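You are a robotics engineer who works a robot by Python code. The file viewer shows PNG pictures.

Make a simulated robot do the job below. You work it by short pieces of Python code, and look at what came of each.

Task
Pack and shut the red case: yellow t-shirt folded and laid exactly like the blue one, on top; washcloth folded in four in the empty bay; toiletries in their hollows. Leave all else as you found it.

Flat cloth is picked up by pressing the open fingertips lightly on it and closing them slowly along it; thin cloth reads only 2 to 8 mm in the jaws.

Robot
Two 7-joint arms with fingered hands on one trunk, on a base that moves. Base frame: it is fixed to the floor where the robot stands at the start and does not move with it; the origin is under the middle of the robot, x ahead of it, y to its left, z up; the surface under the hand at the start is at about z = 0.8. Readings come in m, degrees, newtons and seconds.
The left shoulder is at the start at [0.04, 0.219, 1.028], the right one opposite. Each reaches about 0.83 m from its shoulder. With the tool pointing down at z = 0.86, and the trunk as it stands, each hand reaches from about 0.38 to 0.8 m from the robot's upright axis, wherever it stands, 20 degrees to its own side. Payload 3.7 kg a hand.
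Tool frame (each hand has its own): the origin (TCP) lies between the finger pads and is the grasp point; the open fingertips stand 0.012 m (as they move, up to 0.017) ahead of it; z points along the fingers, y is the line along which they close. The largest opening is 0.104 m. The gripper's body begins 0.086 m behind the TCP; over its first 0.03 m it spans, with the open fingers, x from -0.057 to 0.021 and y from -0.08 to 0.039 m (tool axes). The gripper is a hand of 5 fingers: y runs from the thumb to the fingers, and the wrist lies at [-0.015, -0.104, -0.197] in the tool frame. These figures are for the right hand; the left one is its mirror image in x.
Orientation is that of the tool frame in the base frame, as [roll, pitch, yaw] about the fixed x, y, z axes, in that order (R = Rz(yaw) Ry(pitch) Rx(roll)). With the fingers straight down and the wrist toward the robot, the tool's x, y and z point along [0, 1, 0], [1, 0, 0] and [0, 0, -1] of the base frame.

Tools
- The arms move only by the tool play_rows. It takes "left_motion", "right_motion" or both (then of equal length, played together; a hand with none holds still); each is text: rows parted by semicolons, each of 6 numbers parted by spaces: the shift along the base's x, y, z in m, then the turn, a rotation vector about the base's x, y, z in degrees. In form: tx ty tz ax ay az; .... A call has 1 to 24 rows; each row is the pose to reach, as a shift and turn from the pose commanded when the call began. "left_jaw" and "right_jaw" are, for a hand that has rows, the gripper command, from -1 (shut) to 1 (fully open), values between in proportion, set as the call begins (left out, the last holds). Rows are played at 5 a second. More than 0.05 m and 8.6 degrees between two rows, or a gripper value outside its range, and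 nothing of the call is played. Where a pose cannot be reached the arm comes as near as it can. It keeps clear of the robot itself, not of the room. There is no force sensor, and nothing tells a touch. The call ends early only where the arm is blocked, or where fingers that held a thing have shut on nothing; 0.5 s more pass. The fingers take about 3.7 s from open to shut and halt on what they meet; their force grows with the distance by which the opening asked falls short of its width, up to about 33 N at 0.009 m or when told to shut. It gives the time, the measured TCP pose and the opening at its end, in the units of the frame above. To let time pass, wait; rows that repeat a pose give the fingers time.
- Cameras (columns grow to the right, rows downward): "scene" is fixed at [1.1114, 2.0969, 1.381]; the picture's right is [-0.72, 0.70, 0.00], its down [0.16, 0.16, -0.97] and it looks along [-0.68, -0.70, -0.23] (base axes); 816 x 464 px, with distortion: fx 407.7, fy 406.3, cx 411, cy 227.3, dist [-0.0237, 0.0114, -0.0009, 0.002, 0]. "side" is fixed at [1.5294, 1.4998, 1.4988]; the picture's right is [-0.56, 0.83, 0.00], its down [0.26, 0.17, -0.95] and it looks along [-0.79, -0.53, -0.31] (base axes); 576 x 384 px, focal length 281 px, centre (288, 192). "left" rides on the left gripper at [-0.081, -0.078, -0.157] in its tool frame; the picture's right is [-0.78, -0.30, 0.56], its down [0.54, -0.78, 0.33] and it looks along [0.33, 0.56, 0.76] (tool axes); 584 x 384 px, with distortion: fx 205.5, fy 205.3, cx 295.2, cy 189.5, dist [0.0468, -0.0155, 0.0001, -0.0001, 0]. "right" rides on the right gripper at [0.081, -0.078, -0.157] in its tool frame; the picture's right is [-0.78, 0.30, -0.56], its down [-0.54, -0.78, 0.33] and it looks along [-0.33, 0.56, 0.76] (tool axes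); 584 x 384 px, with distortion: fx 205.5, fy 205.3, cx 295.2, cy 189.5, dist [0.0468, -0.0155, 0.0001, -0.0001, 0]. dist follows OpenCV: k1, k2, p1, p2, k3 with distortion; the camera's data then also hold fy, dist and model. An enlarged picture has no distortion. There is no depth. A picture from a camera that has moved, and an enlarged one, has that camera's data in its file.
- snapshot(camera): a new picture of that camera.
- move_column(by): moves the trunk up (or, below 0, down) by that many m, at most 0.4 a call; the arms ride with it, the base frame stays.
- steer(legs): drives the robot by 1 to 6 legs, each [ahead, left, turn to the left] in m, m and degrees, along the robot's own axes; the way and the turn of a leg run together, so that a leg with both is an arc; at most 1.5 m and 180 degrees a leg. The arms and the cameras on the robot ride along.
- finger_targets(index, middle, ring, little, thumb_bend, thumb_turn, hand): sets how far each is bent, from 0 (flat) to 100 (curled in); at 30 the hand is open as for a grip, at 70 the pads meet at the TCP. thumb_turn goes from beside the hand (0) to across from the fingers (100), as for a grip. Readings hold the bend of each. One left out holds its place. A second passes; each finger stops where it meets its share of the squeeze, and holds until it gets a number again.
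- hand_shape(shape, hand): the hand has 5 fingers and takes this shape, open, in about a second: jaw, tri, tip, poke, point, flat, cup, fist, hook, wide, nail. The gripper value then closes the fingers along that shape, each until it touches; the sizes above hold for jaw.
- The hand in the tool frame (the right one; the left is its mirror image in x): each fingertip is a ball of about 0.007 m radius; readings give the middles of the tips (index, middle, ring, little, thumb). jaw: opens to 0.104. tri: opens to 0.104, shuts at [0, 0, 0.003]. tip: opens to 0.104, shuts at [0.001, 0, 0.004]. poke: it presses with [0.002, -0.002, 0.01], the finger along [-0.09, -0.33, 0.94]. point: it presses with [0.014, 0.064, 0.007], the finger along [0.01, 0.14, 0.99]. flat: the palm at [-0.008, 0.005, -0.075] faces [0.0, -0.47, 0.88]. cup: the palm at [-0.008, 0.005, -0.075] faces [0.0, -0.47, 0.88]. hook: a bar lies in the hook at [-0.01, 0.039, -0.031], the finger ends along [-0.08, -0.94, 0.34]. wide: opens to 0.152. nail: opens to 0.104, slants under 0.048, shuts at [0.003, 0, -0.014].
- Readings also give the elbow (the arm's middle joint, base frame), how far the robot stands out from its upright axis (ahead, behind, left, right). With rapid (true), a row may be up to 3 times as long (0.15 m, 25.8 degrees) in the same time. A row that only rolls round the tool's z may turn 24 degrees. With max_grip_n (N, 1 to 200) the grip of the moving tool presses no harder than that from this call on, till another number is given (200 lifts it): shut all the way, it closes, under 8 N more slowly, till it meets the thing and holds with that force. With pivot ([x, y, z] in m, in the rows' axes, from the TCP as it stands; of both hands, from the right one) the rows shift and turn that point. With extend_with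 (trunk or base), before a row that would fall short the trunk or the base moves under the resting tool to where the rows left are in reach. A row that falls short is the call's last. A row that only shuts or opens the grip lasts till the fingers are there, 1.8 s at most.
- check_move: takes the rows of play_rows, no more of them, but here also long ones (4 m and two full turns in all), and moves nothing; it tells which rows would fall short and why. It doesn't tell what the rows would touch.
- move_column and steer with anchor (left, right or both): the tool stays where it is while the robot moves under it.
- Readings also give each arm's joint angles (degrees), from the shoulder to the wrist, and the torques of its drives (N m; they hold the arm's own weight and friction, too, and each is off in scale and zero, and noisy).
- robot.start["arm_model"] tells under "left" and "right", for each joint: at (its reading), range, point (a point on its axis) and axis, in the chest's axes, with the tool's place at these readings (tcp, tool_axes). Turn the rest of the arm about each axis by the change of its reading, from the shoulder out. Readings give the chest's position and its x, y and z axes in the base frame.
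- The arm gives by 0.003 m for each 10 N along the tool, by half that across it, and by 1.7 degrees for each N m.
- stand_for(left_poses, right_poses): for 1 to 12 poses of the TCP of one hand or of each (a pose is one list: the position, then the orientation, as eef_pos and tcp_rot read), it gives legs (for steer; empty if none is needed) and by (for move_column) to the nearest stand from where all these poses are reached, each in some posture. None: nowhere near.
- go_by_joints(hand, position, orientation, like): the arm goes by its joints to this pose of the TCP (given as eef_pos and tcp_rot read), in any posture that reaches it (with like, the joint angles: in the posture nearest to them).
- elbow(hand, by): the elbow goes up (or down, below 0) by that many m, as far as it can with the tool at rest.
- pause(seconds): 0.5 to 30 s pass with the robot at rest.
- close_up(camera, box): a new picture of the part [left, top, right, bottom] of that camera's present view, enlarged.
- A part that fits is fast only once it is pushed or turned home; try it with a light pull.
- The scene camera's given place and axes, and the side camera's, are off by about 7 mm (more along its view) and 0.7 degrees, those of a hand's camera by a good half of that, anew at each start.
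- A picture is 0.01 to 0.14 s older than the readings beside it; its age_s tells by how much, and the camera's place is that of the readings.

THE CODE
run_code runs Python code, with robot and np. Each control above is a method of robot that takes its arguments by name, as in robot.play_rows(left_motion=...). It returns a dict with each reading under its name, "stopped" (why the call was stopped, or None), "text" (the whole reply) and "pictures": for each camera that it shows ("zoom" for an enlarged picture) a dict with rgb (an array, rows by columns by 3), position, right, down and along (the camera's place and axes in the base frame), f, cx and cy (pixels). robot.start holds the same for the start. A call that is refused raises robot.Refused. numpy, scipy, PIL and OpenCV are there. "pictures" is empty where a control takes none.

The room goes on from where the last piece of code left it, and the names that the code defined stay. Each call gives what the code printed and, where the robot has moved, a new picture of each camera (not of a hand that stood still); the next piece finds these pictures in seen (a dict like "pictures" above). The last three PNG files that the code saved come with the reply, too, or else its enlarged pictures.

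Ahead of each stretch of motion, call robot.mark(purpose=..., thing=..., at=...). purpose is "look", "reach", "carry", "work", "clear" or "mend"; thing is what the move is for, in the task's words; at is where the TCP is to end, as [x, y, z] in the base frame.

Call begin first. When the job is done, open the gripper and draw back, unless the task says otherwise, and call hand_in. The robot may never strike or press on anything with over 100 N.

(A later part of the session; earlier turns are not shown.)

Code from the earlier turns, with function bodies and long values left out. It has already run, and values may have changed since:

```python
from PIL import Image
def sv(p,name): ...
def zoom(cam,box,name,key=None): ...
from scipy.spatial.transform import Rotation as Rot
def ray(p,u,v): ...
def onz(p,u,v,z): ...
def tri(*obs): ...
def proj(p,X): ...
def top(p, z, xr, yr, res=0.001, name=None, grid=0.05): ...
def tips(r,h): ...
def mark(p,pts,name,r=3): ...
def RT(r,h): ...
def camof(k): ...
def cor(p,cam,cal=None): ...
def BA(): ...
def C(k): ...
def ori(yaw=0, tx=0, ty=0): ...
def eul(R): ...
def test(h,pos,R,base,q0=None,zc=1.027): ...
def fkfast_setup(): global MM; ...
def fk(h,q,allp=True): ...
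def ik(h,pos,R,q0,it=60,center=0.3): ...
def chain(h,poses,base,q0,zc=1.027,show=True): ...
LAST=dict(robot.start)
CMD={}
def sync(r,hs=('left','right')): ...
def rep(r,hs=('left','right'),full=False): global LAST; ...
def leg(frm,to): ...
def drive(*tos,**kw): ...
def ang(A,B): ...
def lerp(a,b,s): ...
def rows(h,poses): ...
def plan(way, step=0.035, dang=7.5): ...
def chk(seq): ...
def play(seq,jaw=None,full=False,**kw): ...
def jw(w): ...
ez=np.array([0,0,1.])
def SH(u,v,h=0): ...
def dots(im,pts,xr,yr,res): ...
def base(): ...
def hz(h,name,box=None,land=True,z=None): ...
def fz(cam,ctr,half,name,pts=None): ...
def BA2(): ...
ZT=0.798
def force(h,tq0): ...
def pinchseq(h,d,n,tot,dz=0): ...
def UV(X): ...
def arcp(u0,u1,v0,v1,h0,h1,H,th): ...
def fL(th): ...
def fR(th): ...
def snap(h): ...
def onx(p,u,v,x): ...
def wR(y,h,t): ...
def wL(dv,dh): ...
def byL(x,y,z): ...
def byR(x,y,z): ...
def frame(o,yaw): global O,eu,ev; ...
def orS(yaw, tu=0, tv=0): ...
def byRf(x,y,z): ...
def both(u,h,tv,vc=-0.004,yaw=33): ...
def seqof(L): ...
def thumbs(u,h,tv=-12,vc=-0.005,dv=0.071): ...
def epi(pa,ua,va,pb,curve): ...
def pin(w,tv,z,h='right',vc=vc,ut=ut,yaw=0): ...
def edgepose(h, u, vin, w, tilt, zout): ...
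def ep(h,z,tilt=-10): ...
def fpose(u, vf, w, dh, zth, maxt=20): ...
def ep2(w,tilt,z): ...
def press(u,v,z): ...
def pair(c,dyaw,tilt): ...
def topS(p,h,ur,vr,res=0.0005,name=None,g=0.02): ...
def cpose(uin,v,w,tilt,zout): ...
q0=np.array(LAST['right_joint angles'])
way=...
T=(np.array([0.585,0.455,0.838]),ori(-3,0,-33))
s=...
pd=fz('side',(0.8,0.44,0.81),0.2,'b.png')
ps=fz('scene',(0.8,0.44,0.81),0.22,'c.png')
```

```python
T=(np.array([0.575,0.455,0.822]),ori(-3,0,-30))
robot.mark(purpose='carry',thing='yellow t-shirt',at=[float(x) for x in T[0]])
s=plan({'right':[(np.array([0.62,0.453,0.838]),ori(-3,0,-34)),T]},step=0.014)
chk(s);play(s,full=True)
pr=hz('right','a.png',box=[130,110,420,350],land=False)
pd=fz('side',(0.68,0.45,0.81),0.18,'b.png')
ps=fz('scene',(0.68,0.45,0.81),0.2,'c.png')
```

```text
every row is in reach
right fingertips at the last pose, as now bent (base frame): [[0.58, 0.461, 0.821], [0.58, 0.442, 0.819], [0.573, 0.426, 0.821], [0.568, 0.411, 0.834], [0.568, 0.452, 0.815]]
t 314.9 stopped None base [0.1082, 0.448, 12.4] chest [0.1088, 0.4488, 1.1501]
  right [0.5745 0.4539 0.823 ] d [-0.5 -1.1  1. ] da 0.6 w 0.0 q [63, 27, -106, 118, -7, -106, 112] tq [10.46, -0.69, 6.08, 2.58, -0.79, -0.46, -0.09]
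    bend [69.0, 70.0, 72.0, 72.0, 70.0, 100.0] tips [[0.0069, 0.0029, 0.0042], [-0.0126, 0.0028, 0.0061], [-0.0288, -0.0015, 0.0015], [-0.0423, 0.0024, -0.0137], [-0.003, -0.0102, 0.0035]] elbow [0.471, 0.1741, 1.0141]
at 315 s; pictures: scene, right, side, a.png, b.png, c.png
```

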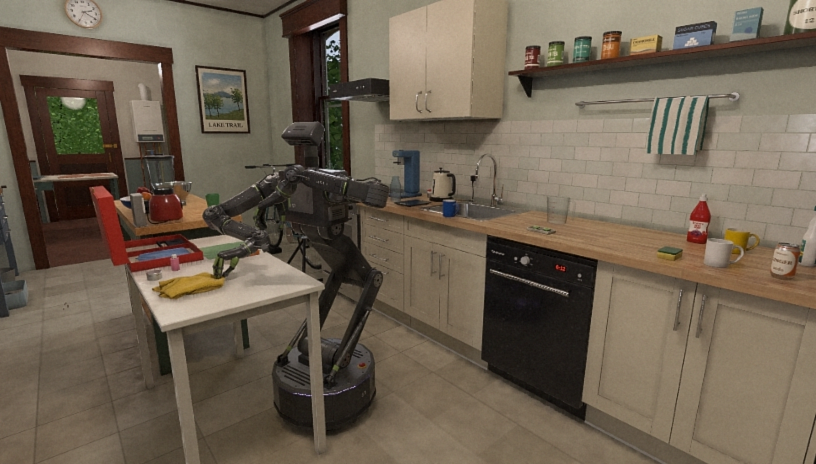

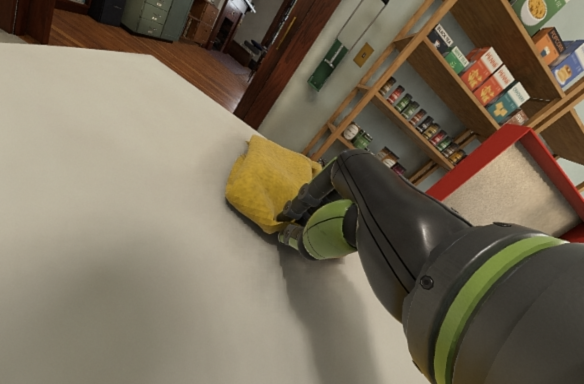

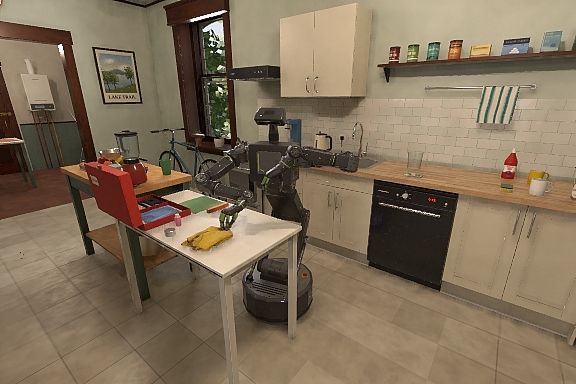

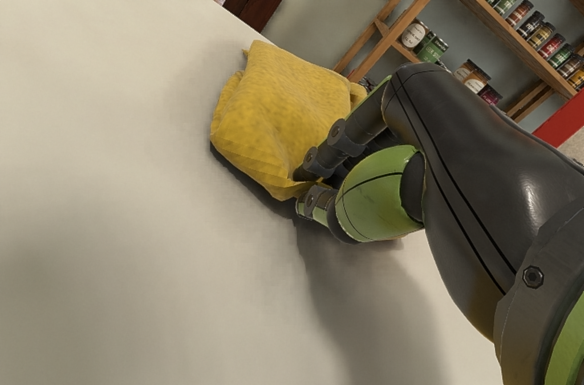

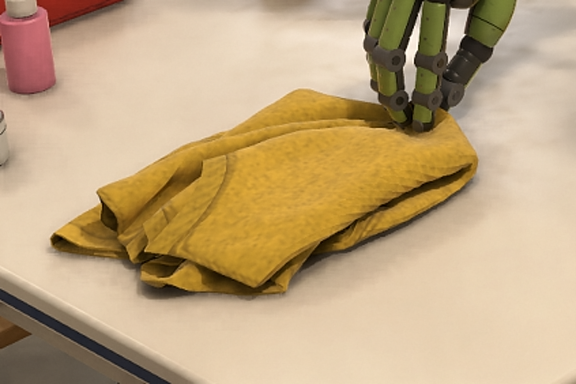

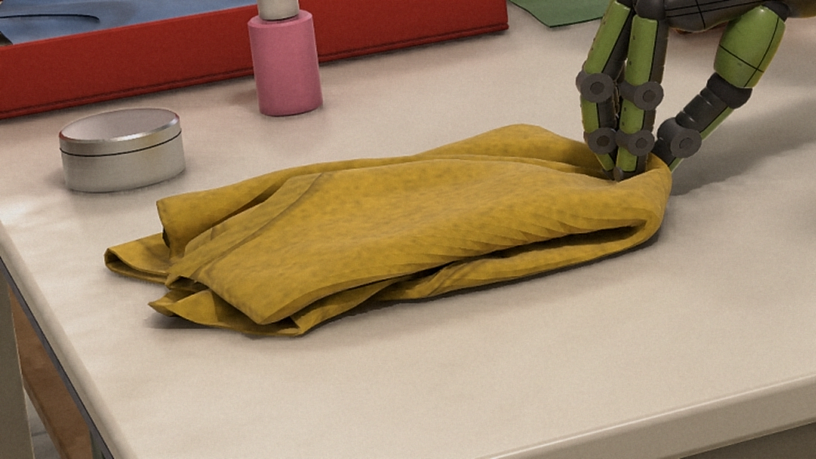

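```python
a=top(pd,0.815,(0.53,0.85),(0.31,0.6),0.0006,grid=0.02);b=top(ps,0.815,(0.53,0.85),(0.31,0.6),0.0006,grid=0.02)
Image.fromarray(np.hstack([a,b])).save('a.png')
for nm,a,b in [('hemR',(52,240),(106,255)),('shR',(97,190),(158,200)),('collarL',(142,252),(166,280)),('shL',(252,287),(258,323)),('hemL1',(140,273),(149,304)),('hemL',(286,292),(302,334)),('creaseR',(298,90),(520,125)),('creaseL',(478,160),(668,205)),('neck',(203,160),(290,177))]:
    X,res=tri((pd,*a),(ps,*b));print(nm,X.round(3),res)
pl=snap('left');Image.fromarray(pl['rgb']).save('b.png')
pd2=fz('side',(0.77,0.45,0.81),0.1,'c.png')
```

```text
hemR [0.797 0.367 0.806] [0.0004, 0.0004]
shR [0.775 0.386 0.835] [0.0004, 0.0004]
collarL [0.786 0.438 0.812] [0.0017, 0.0017]
shL [0.767 0.512 0.806] [0.0001, 0.0001]
hemL1 [0.796 0.448 0.806] [0.0019, 0.0019]
hemL [0.752 0.523 0.799] [0.0002, 0.0002]
creaseR [0.601 0.367 0.827] [0.0001, 0.0001]
creaseL [0.581 0.513 0.812] [0.0038, 0.0038]
neck [0.726 0.425 0.845] [0.0004, 0.0004]
at 315 s; pictures: a.png, b.png, c.png
```

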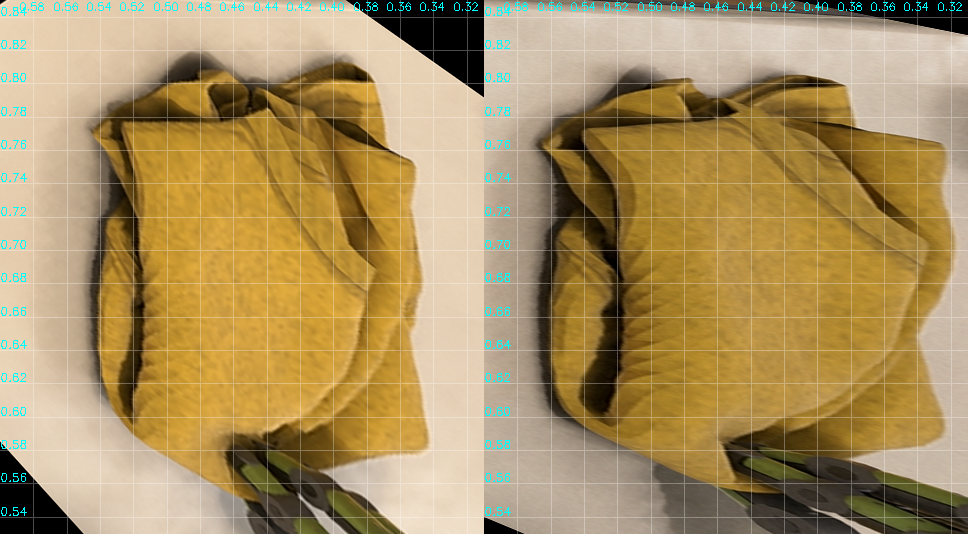

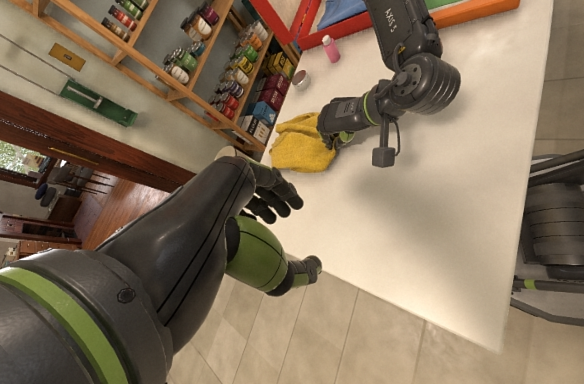

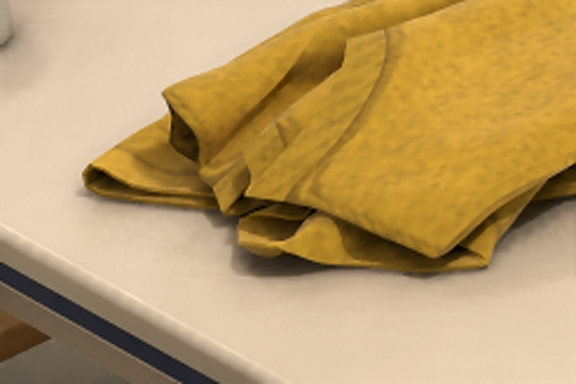

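```python
def side(h,x,y,z,tilt,yaw=-3,pit=0):
    # facing hand; tilt>0 leans the hand outward (thumb lower); pit: turn about the packet's cross axis
    Rz_=Rot.from_euler('z',yaw,degrees=True).as_matrix()
    return (np.array([x,y,z]),Rz_@ori(90 if h=='right' else -90,tilt if h=='right' else -tilt,pit))
qr=[77,44,-70,101,94,-66,-18];ql=[78,36,-77,91,121,-70,-62]
for zc in (1.15,1.09):
    print('zc',zc)
    b=(0.108,0.448,-3)
    chain('right',[(np.array([0.52,0.483,0.82]),ori(-3,0,-26))],b,np.array(LAST['right_joint angles']),zc=zc)
    chain('right',[side('right',0.67,0.39,0.812,14),side('right',0.67,0.40,0.812,28),side('right',0.6,0.40,1.05,20)],b,np.array(qr),zc=zc)
    chain('left',[side('left',0.67,0.53,0.812,14),side('left',0.67,0.52,0.812,28),side('left',0.6,0.52,1.05,20)],b,np.array(ql),zc=zc)
    b=(0.105,0.03,-3)
    chain('right',[side('right',0.55,-0.11,1.0,20),side('right',0.70,-0.115,0.845,20)],b,np.array(qr),zc=zc)
    chain('left',[side('left',0.55,0.02,1.0,20),side('left',0.70,0.015,0.845,20)],b,np.array(ql),zc=zc)
```

```text
zc 1.15
  right [0.52 0.48 0.82] err 0.000 0.0 marg 17 [ 35.   9. -82. 112. -27. -97.  79.] elb [0.32 0.19 0.89]
  right [0.67 0.39 0.81] err 0.000 0.0 marg 41 [ 62.  19. -67.  52. 110. -64. -75.] elb [0.41 0.13 1.02]
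  right [0.67 0.4  0.81] err 0.000 0.0 marg 39 [ 56.  17. -55.  46. 117. -67. -88.] elb [0.4  0.14 0.99]
  right [0.6  0.4  1.05] err 0.000 0.0 marg 47 [ 76.  33. -59.  87. 113. -68. -42.] elb [0.4  0.05 1.09]
  left [0.67 0.53 0.81] err 0.000 0.0 marg 46 [ 62.  29. -69.  55. 117. -67. -81.] elb [0.43 0.79 1.03]
  left [0.67 0.52 0.81] err 0.000 0.0 marg 41 [ 55.  25. -53.  47. 120. -74. -92.] elb [0.41 0.77 0.99]
  left [0.6  0.52 1.05] err 0.000 0.0 marg 41 [ 73.  43. -55.  89. 119. -74. -48.] elb [0.41 0.85 1.09]
  right [ 0.55 -0.11  1.  ] err 0.000 0.0 marg 44 [ 66.  51. -57.  98. 120. -67. -51.] elb [ 0.32 -0.44  1.07]
  right [ 0.7  -0.12  0.84] err 0.000 0.0 marg 29 [ 67.  19. -58.  31. 116. -79. -91.] elb [ 0.42 -0.29  1.04]
  left [0.55 0.02 1.  ] err 0.000 0.0 marg 43 [ 76.  41. -71. 101. 115. -54. -41.] elb [0.41 0.43 1.1 ]
  left [0.7  0.02 0.84] err 0.000 0.0 marg 35 [ 67.  13. -64.  38. 117. -69. -83.] elb [0.45 0.28 1.03]
zc 1.09
  right [0.52 0.48 0.82] err 0.000 0.0 marg 5 [  53.    8.  -90.  118.  -11. -109.   87.] elb [0.39 0.19 0.9 ]
  right [0.67 0.39 0.81] err 0.000 0.0 marg 44 [ 67.  22. -66.  59. 110. -66. -67.] elb [0.41 0.11 0.98]
  right [0.67 0.4  0.81] err 0.000 0.0 marg 43 [ 59.  21. -56.  56. 117. -67. -78.] elb [0.4  0.12 0.95]
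  right [0.6  0.4  1.05] err 0.000 0.0 marg 43 [ 83.  32. -59.  84. 116. -72. -38.] elb [0.41 0.06 1.07]
  left [0.67 0.53 0.81] err 0.000 0.0 marg 45 [ 68.  33. -69.  62. 118. -69. -74.] elb [0.43 0.81 0.99]
  left [0.67 0.52 0.81] err 0.000 0.0 marg 41 [ 58.  30. -54.  57. 121. -73. -83.] elb [0.42 0.79 0.95]
  left [0.6  0.52 1.05] err 0.000 0.0 marg 37 [ 81.  41. -55.  86. 122. -77. -44.] elb [0.42 0.85 1.07]
  right [ 0.55 -0.11  1.  ] err 0.000 0.0 marg 42 [ 73.  50. -55.  97. 122. -72. -45.] elb [ 0.34 -0.43  1.04]
  right [ 0.7  -0.12  0.84] err 0.000 0.0 marg 35 [ 71.  23. -60.  41. 118. -79. -82.] elb [ 0.41 -0.32  1.  ]
  left [0.55 0.02 1.  ] err 0.000 0.0 marg 44 [ 82.  40. -68. 100. 118. -59. -36.] elb [0.42 0.42 1.06]
  left [0.7  0.02 0.84] err 0.000 0.0 marg 39 [ 71.  16. -64.  46. 117. -70. -75.] elb [0.46 0.3  1.  ]
at 315 s; pictures: none, as the robot has not moved
```

```python
T=(np.array([0.522,0.48,0.82]),ori(-3,0,-26))
robot.mark(purpose='carry',thing='yellow t-shirt',at=[float(x) for x in T[0]])
r=drive((0.104,0.452,-3),anchor='right')
s=plan({'right':[(T[0]+[-0.008,0,0.002],T[1])]},step=0.014);chk(s);play(s,full=True)
```

```text
legs [[-0.0039, 0.0043, -15.4]]
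t 317.4 stopped None base [0.1014, 0.4479, -2.6] chest [0.1057, 0.4521, 1.1491]
  left [0.4856 0.5906 1.0495] d [0. 0. 0.] da 0.0 w 0.0467 q [99, 65, -79, 125, 104, -66, 0] tq [9.54, -2.23, 7.31, -0.53, 0.08, 0.82, -0.06]
  right [0.5752 0.4572 0.8224] d [0. 0. 0.] da 0.0 w 0.0 q [65, 13, -106, 108, -6, -95, 107] tq [11.22, -1.6, 6.15, 2.35, -0.81, -0.51, -0.15]
every row is in reach
right fingertips at the last pose, as now bent (base frame): [[0.519, 0.486, 0.82], [0.519, 0.467, 0.818], [0.512, 0.452, 0.82], [0.508, 0.437, 0.834], [0.506, 0.477, 0.814]]
t 319.4 stopped None base [0.1013, 0.4479, -2.5] chest [0.1051, 0.4525, 1.1497]
  right [0.5142 0.4792 0.8221] d [ 0.2 -0.8  0.1] da 0.2 w 0.0 q [61, 9, -106, 114, -4, -105, 106] tq [11.14, -1.27, 5.9, 3.53, -0.73, -0.42, -0.03]
    bend [69.0, 70.0, 72.0, 72.0, 70.0, 100.0] tips [[0.0069, 0.0029, 0.0042], [-0.0126, 0.0028, 0.0061], [-0.0288, -0.0015, 0.0015], [-0.0423, 0.0024, -0.0137], [-0.003, -0.0102, 0.0035]] elbow [0.406, 0.1879, 0.9939]
at 319 s; pictures: scene, right, left, side
```

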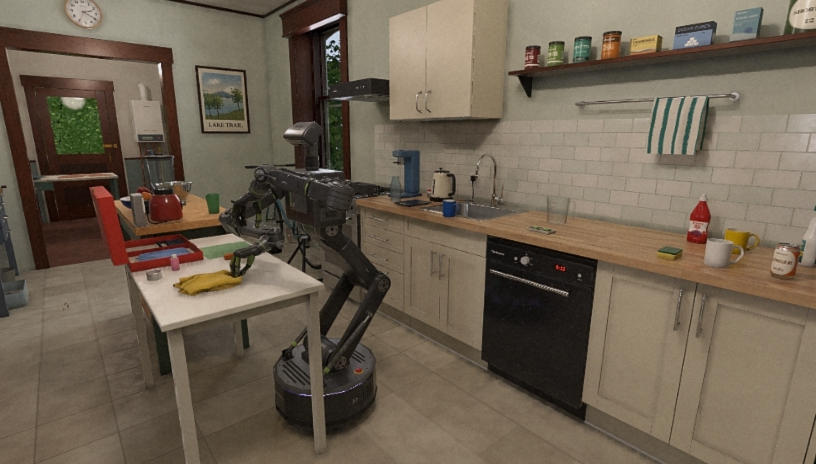

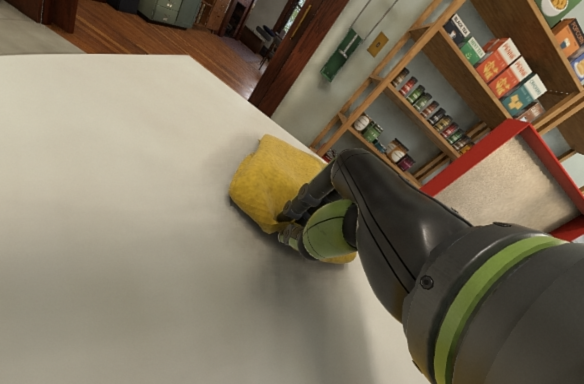

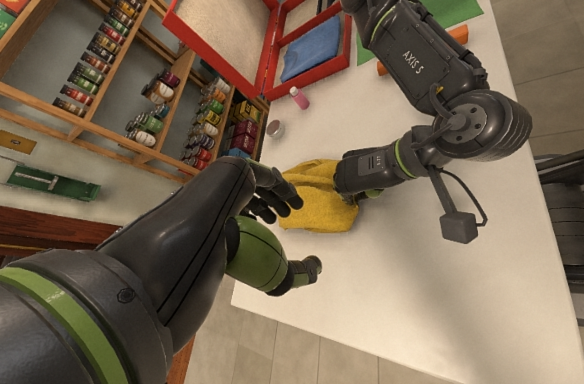

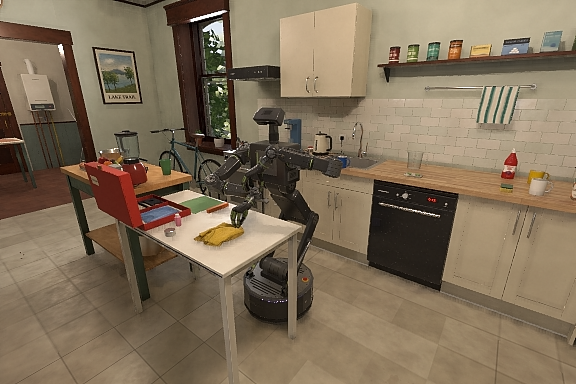

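```python
def npose(xin,y,w,tilt,zout,yaw=-3):
    # hand facing away from the robot; fingers (inner) at xin,y; thumb (outer) at told height zout
    R=Rot.from_euler('z',yaw,degrees=True).as_matrix()@ori(0,0,tilt);d=w+0.0145
    i=np.array([0,d/2,0.0035]);o=i*[1,-1,1]
    T=np.array([xin,y,0])-R@i;T[2]=zout-(R@o)[2];return (T,R)
Rh=side('right',0.66,0.385,0.89,10);Lh=side('left',0.665,0.555,0.89,10)
robot.mark(purpose='clear',thing='yellow t-shirt',at=[float(x) for x in Rh[0]])
s=plan({'right':[npose(0.536,0.479,0,-26,0.813)]},step=0.007);play(s)
n=6
s={'right':[npose(0.536,0.479,min(0.036,0.0056*(k+0.4)),-26+12*(k+1)/n,0.812) for k in range(n)]}
play(s,jaw={'right':jw(0.05)})
robot.mark(purpose='reach',thing='yellow t-shirt',at=[float(x) for x in Rh[0]])
s=plan({'right':[(CMD['right'][0]+[-0.003,0,0.04],ori(-3,0,-10)),(np.array([0.57,0.43,0.895]),ori(35,4,-4)),Rh],
        'left':[(np.array([0.5,0.6,1.04]),ori(-68)),(np.array([0.58,0.6,0.98]),ori(-80,-4)),Lh]},step=0.035)
chk(s);play(s,jaw={'left':jw(0.05)})
pr=hz('right','a.png',box=[130,90,420,330],land=False)
pl=hz('left','b.png',box=[165,90,455,330],land=False)
pd=fz('side',(0.63,0.46,0.81),0.18,'c.png')
```

```text
t 320.5 stopped None base [0.1013, 0.448, -2.5] chest [0.1051, 0.4525, 1.1497]
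  right [0.5273 0.4789 0.8195] d [-0.7 -0.5  0.2] da 0.3 w 0.0 q [62, 8, -105, 111, -4, -104, 104] tq [10.6, -2.54, 6.64, 2.76, -0.71, -0.32, -0.05]
t 322.0 stopped None base [0.1014, 0.4479, -2.5] chest [0.1052, 0.4524, 1.1494]
  right [0.5131 0.4796 0.8208] d [-0.4 -0.6 -0. ] da 0.1 w 0.0508 q [62, 10, -98, 113, 10, -102, 100] tq [9.94, -2.07, 6.59, 2.84, -0.63, -0.22, -0.05]
every row is in reach
left fingertips at the last pose, as now bent (base frame): [[0.657, 0.525, 0.892], [0.674, 0.524, 0.892], [0.691, 0.524, 0.896], [0.706, 0.523, 0.908], [0.666, 0.585, 0.882]]
right fingertips at the last pose, as now bent (base frame): [[0.656, 0.417, 0.892], [0.672, 0.416, 0.893], [0.688, 0.416, 0.896], [0.704, 0.414, 0.909], [0.658, 0.352, 0.881]]
t 325.7 stopped None base [0.1013, 0.4479, -2.5] chest [0.1069, 0.4511, 1.1488]
  right [0.6602 0.3846 0.8907] d [ 0.2 -0.4  0.7] da 0.3 w 0.0505 q [76, 26, -79, 64, 118, -62, -64] tq [16.51, -0.6, 7.24, 1.89, 0.96, 0.16, -0.12]
  left [0.6646 0.5551 0.89  ] d [-0.4  0.1  0. ] da 0.4 w 0.0494 q [75, 36, -78, 65, 122, -68, -72] tq [16.57, -0.88, 7.44, 1.64, 0.81, 0.31, -0.06]
at 326 s; pictures: scene, right, left, side, a.png, b.png, c.png
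```

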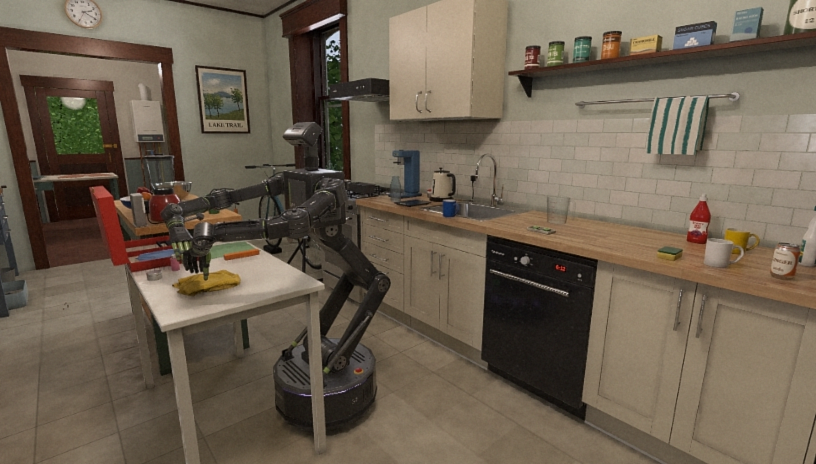

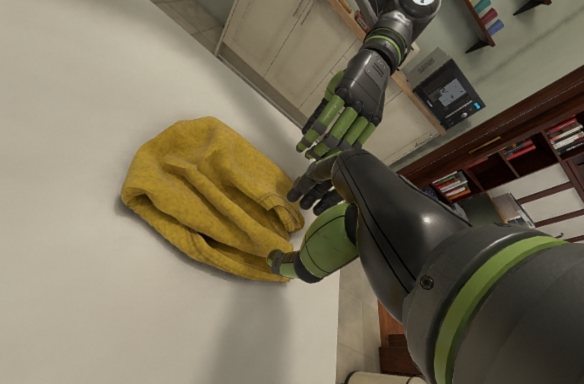

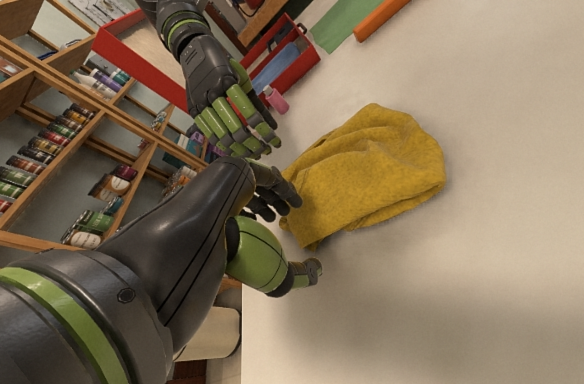

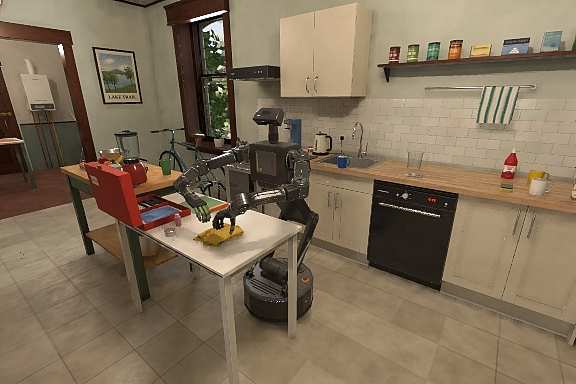

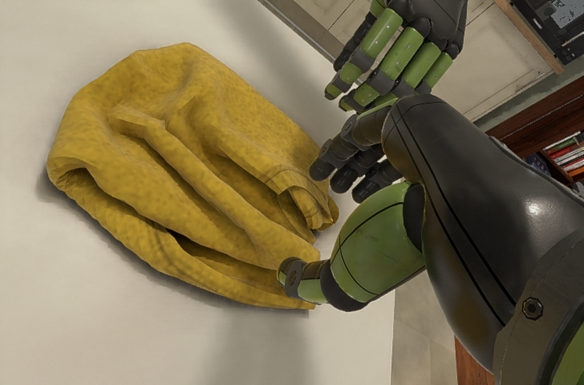

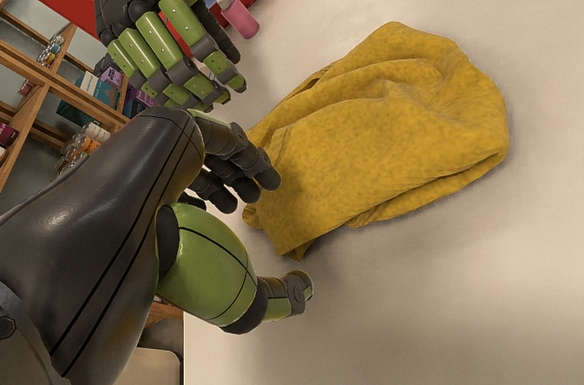

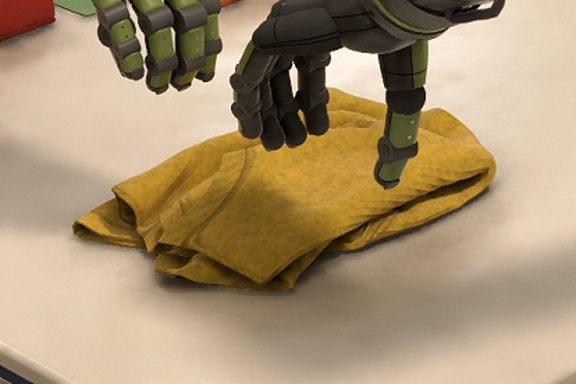

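```python
a=top(pr,0.808,(0.47,0.78),(0.33,0.6),0.0006,grid=0.02);b=top(pl,0.808,(0.47,0.78),(0.33,0.6),0.0006,grid=0.02)
Image.fromarray(np.hstack([a,b])).save('a.png')
pr2=hz('right','b.png',box=[190,190,310,295],land=False)
pl2=hz('left','c.png',box=[265,150,405,260],land=False)
```

```text
at 326 s; pictures: a.png, b.png, c.png
```

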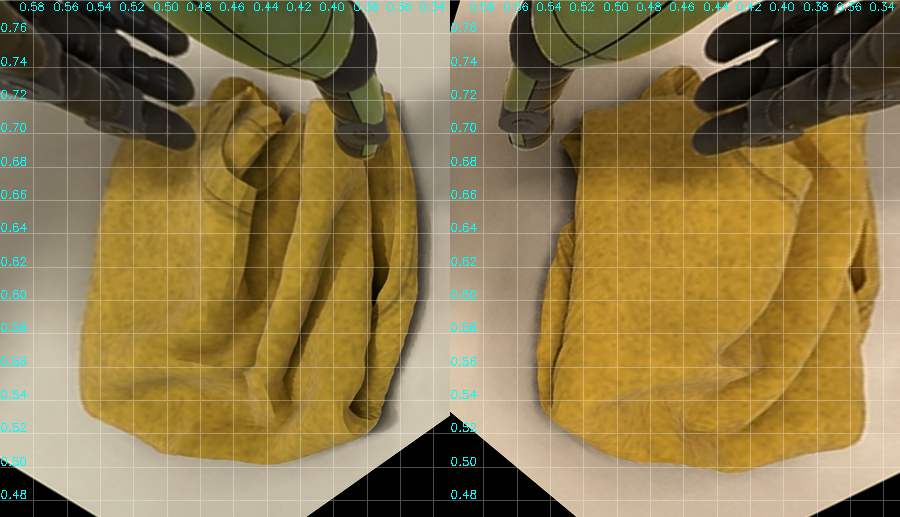

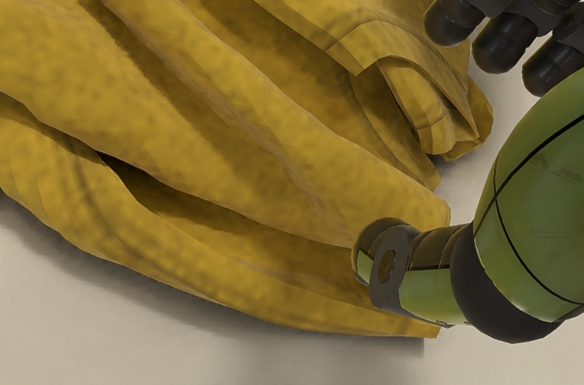

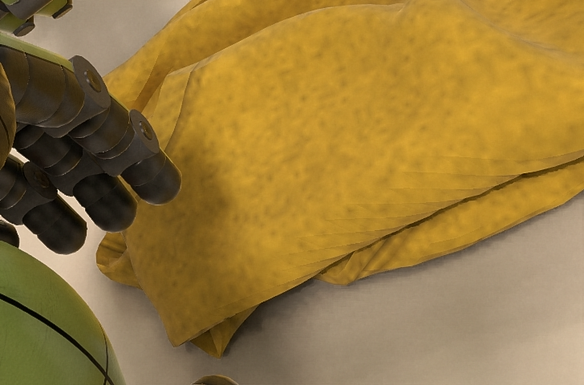

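```python
pd=fz('side',(0.70,0.45,0.815),0.1,'b.png')
ps=fz('scene',(0.70,0.45,0.815),0.11,'c.png')
pr2=hz('right','a.png',box=[220,150,330,260],land=False)
```

```text
at 326 s; pictures: b.png, c.png, a.png
```

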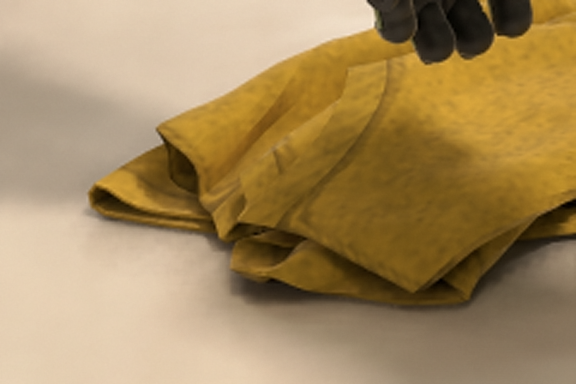

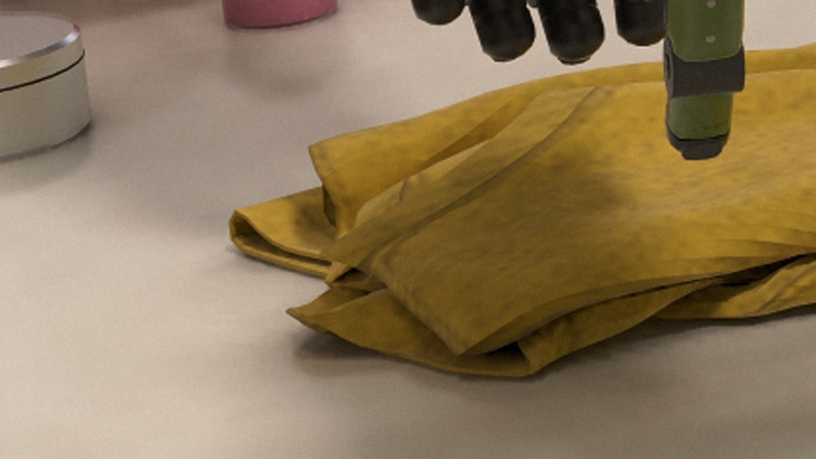

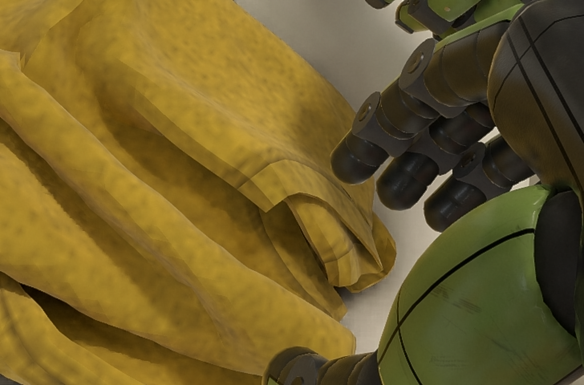

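```python
def fside(h,x,yf,zf,w,tilt,yaw=-3):
    # facing hand; mid of index and middle tips at (x,yf,zf)
    _,R=side(h,0,0,0,tilt,yaw);i=np.array([-0.0025 if h=='right' else 0.0025,(w+0.0145)/2,0.0037])
    return (np.array([x,yf,zf])-R@i,R)
A=fside('left',0.682,0.466,0.8165,0.05,-7)
robot.mark(purpose='work',thing='yellow t-shirt',at=[float(x) for x in A[0]])
Rw=side('right',0.665,0.345,0.895,14)
s=plan({'left':[(A[0]+[0,0.006,0.04],A[1]),(A[0]+0.012*ez,A[1]),A],'right':[Rw,Rw,Rw]},step=[0.025,0.016,0.006]);chk(s);play(s,full=True)
print(tips(LAST,'left'))
pr=hz('right','a.png',box=[170,110,400,290],land=False)
pd=fz('side',(0.68,0.46,0.815),0.13,'b.png')
```

```text
every row is in reach
left fingertips at the last pose, as now bent (base frame): [[0.673, 0.466, 0.816], [0.69, 0.466, 0.817], [0.707, 0.464, 0.821], [0.722, 0.46, 0.832], [0.683, 0.53, 0.825]]
right fingertips at the last pose, as now bent (base frame): [[0.661, 0.377, 0.899], [0.678, 0.377, 0.9], [0.693, 0.375, 0.903], [0.709, 0.372, 0.916], [0.663, 0.312, 0.884]]
t 328.1 stopped None base [0.1013, 0.448, -2.5] chest [0.1059, 0.4505, 1.1491]
  left [0.681  0.4962 0.828 ] d [-0.2 -1.4  3.9] da 0.4 w 0.0489 q [78, 19, -89, 54, 110, -65, -63] tq [14.27, -1.61, 4.9, 0.82, 0.05, 0.34, -0.14]
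    bend [52.0, 51.0, 51.0, 51.0, 50.0, 100.0] tips [[-0.0062, 0.0309, 0.0038], [0.0117, 0.0319, 0.0038], [0.0279, 0.0333, 0.0002], [0.0427, 0.0347, -0.0119], [0.001, -0.0321, 0.0037]] elbow [0.4569, 0.7382, 1.0861]
  right [0.6649 0.345  0.8954] d [-0.1  0.   0.4] da 0.1 w 0.0505 q [73, 30, -74, 62, 121, -66, -70] tq [16.41, -0.06, 6.97, 1.5, 1.18, 0.19, -0.12]
    bend [51.0, 51.0, 51.0, 51.0, 50.0, 100.0] tips [[0.0059, 0.0327, 0.0035], [-0.0113, 0.0333, 0.0027], [-0.0268, 0.0328, -0.0002], [-0.0427, 0.0346, -0.0138], [0.0001, -0.0346, 0.0031]] elbow [0.4012, 0.0779, 1.072]
[[0.6733 0.4663 0.8207]
 [0.6911 0.4644 0.8206]
 [0.7072 0.4618 0.824 ]
 [0.7218 0.4582 0.8359]
 [0.6836 0.5284 0.828 ]]
at 329 s; pictures: scene, right, left, side, a.png, b.png
```

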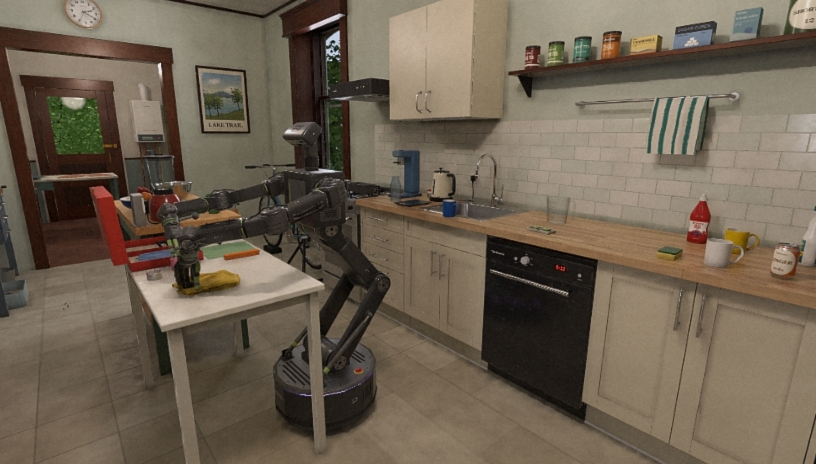

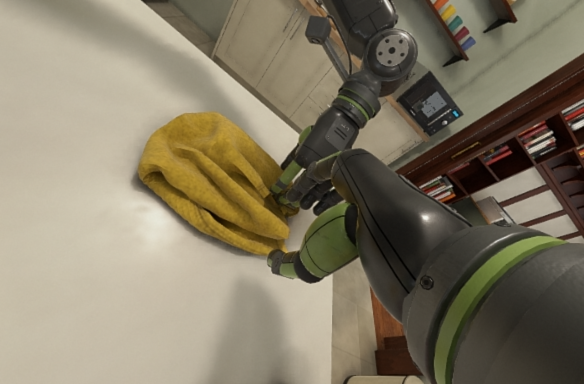

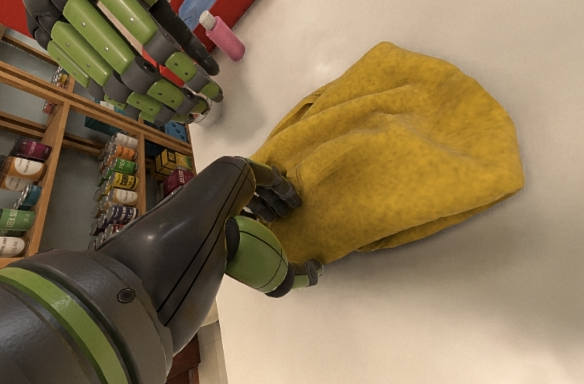

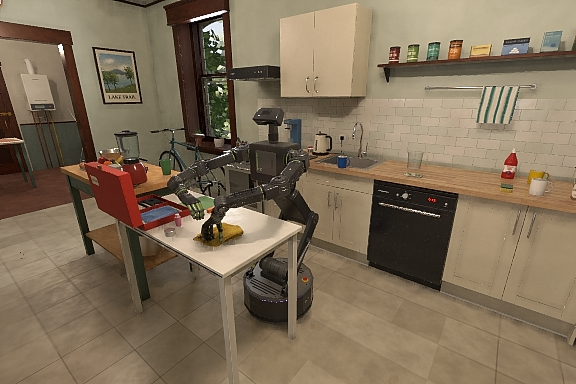

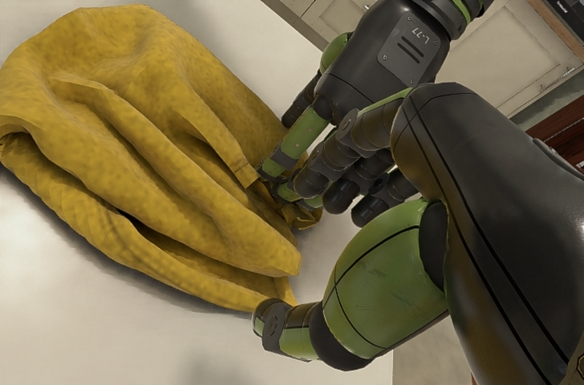

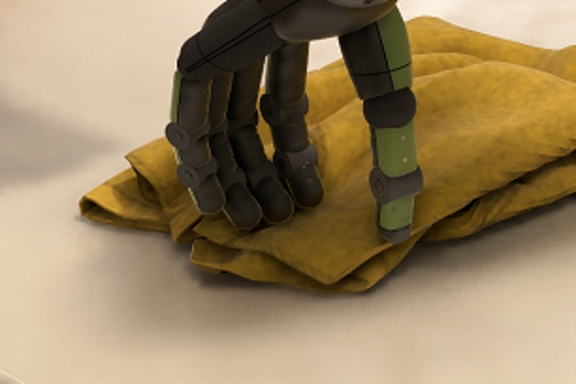

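```python
s=plan({'left':[fside('left',0.683,0.469,0.8198,0.05,-7),fside('left',0.685,0.496,0.819,0.05,-7)]},step=0.005);play(s)
pr=hz('right','a.png',box=[170,110,400,290],land=False)
pd=fz('side',(0.68,0.46,0.815),0.13,'b.png')
pl=hz('left','c.png',box=[230,40,540,290],land=False)
```

```text
t 332.5 stopped None base [0.1013, 0.4479, -2.5] chest [0.1064, 0.4502, 1.1491]
  left [0.6846 0.5253 0.8286] d [ 0.4 -2.3  2. ] da 0.5 w 0.0497 q [78, 22, -88, 54, 110, -66, -66] tq [15.11, -0.2, 5.2, 1.18, -0.06, 0.16, -0.07]
at 333 s; pictures: scene, left, side, a.png, b.png, c.png
```

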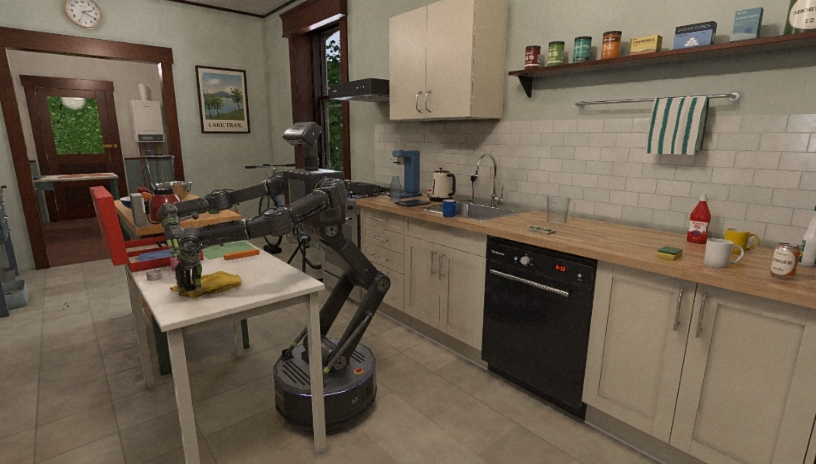

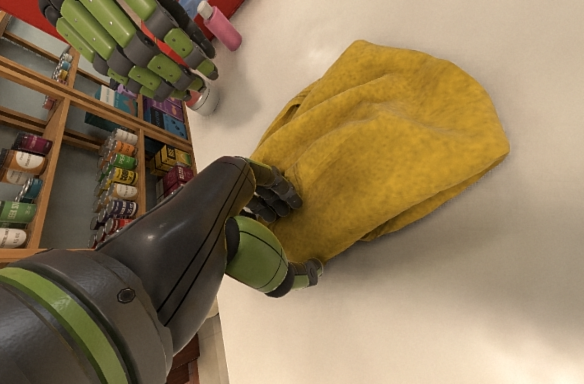

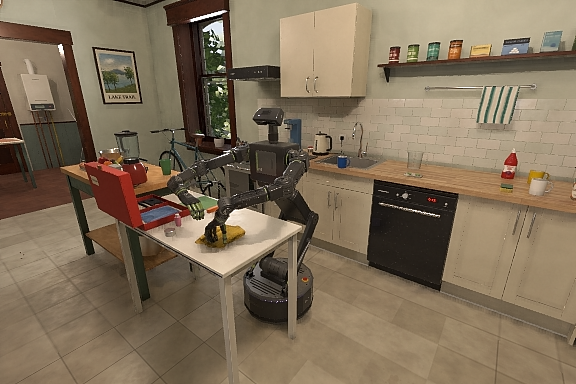

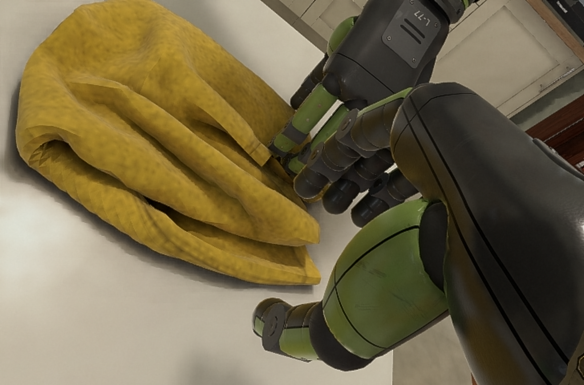

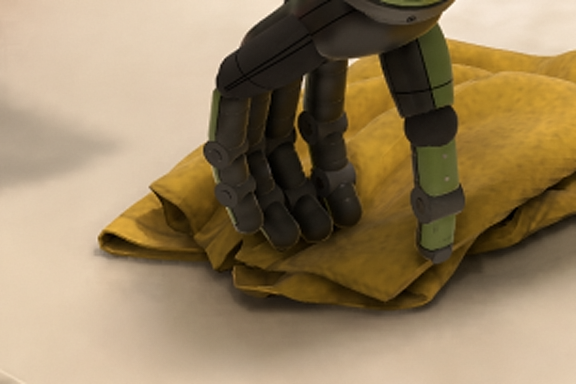

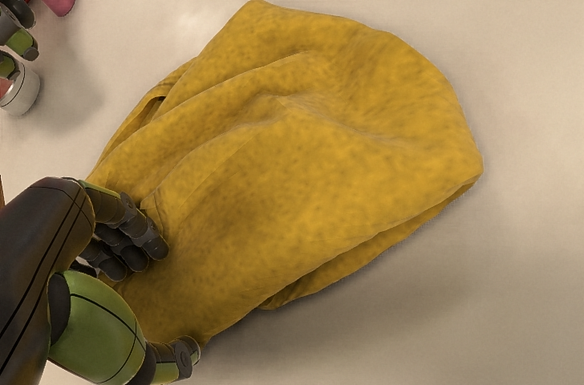

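```python
a=top(pr,0.825,(0.49,0.78),(0.34,0.6),0.0006,grid=0.02);b=top(pd,0.825,(0.49,0.78),(0.34,0.6),0.0006,grid=0.02)
Image.fromarray(np.hstack([a,b])).save('a.png')
for nm,a,b in [('shR',(150,186),(319,243)),('hemR',(99,238),(320,284))]:
    X,res=tri((pd,*a),(pr,*b));print(nm,X.round(3),res)
```

```text
shR [0.722 0.413 0.824] [0.0008, 0.0008]
hemR [0.742 0.399 0.803] [0.0013, 0.0013]
at 333 s; pictures: a.png
```

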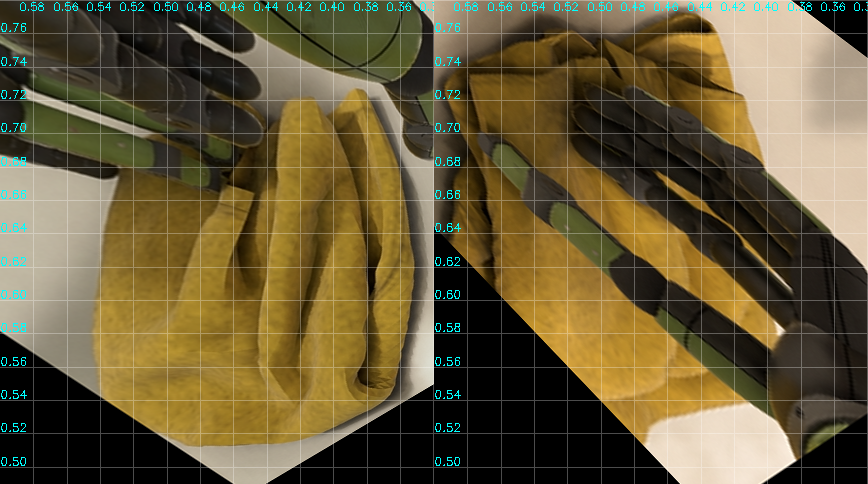

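```python
A=fside('right',0.680,0.423,0.8105,0.05,2)
robot.mark(purpose='work',thing='yellow t-shirt',at=[float(x) for x in A[0]])
Lw=fside('left',0.685,0.498,0.8185,0.05,-2)
s=plan({'right':[(A[0]+[0,-0.006,0.045],A[1]),(A[0]+0.012*ez,A[1]),A],'left':[Lw,Lw,Lw]},step=[0.025,0.016,0.006]);chk(s);play(s)
s=plan({'right':[fside('right',0.678,0.385,0.8105,0.05,2)],'left':[fside('left',0.686,0.504,0.8185,0.05,-2)]},step=0.005);play(s)
pr=hz('right','a.png',box=[90,60,400,300],land=False)
pd=fz('side',(0.68,0.46,0.815),0.15,'b.png')
pl=hz('left','c.png',box=[230,40,540,290],land=False)
```

```text
every row is in reach
left fingertips at the last pose, as now bent (base frame): [[0.676, 0.499, 0.819], [0.693, 0.497, 0.819], [0.71, 0.495, 0.822], [0.725, 0.493, 0.834], [0.686, 0.563, 0.822]]
right fingertips at the last pose, as now bent (base frame): [[0.671, 0.423, 0.811], [0.688, 0.423, 0.812], [0.704, 0.422, 0.815], [0.72, 0.422, 0.828], [0.674, 0.357, 0.809]]
t 335.6 stopped None base [0.1013, 0.448, -2.5] chest [0.1062, 0.4507, 1.1484]
  right [0.6757 0.391  0.8138] d [-0.1  0.2  0.7] da 0.3 w 0.0502 q [73, 16, -83, 50, 112, -62, -68] tq [16.32, 0.15, 5.99, 1.48, 0.81, 0.09, -0.07]
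  left [0.6845 0.5289 0.8255] d [ 0.3 -1.3  2.2] da 0.5 w 0.05 q [75, 24, -84, 54, 113, -66, -70] tq [15.41, -0.92, 5.21, 0.85, 0.01, 0.2, -0.11]
t 337.8 stopped None base [0.1014, 0.4479, -2.5] chest [0.1065, 0.4505, 1.1484]
  right [0.6743 0.3531 0.8135] d [0.5 0.3 0.4] da 0.3 w 0.05 q [72, 21, -81, 52, 112, -64, -71] tq [16.67, 0.5, 6.54, 1.92, 1.02, 0.11, -0.07]
  left [0.6849 0.5344 0.8251] d [-0.3 -1.8  1.8] da 0.5 w 0.0505 q [75, 25, -84, 54, 113, -66, -70] tq [15.63, 0.03, 5.27, 1.39, 0.06, 0.11, -0.08]
at 338 s; pictures: scene, right, left, side, a.png, b.png, c.png
```

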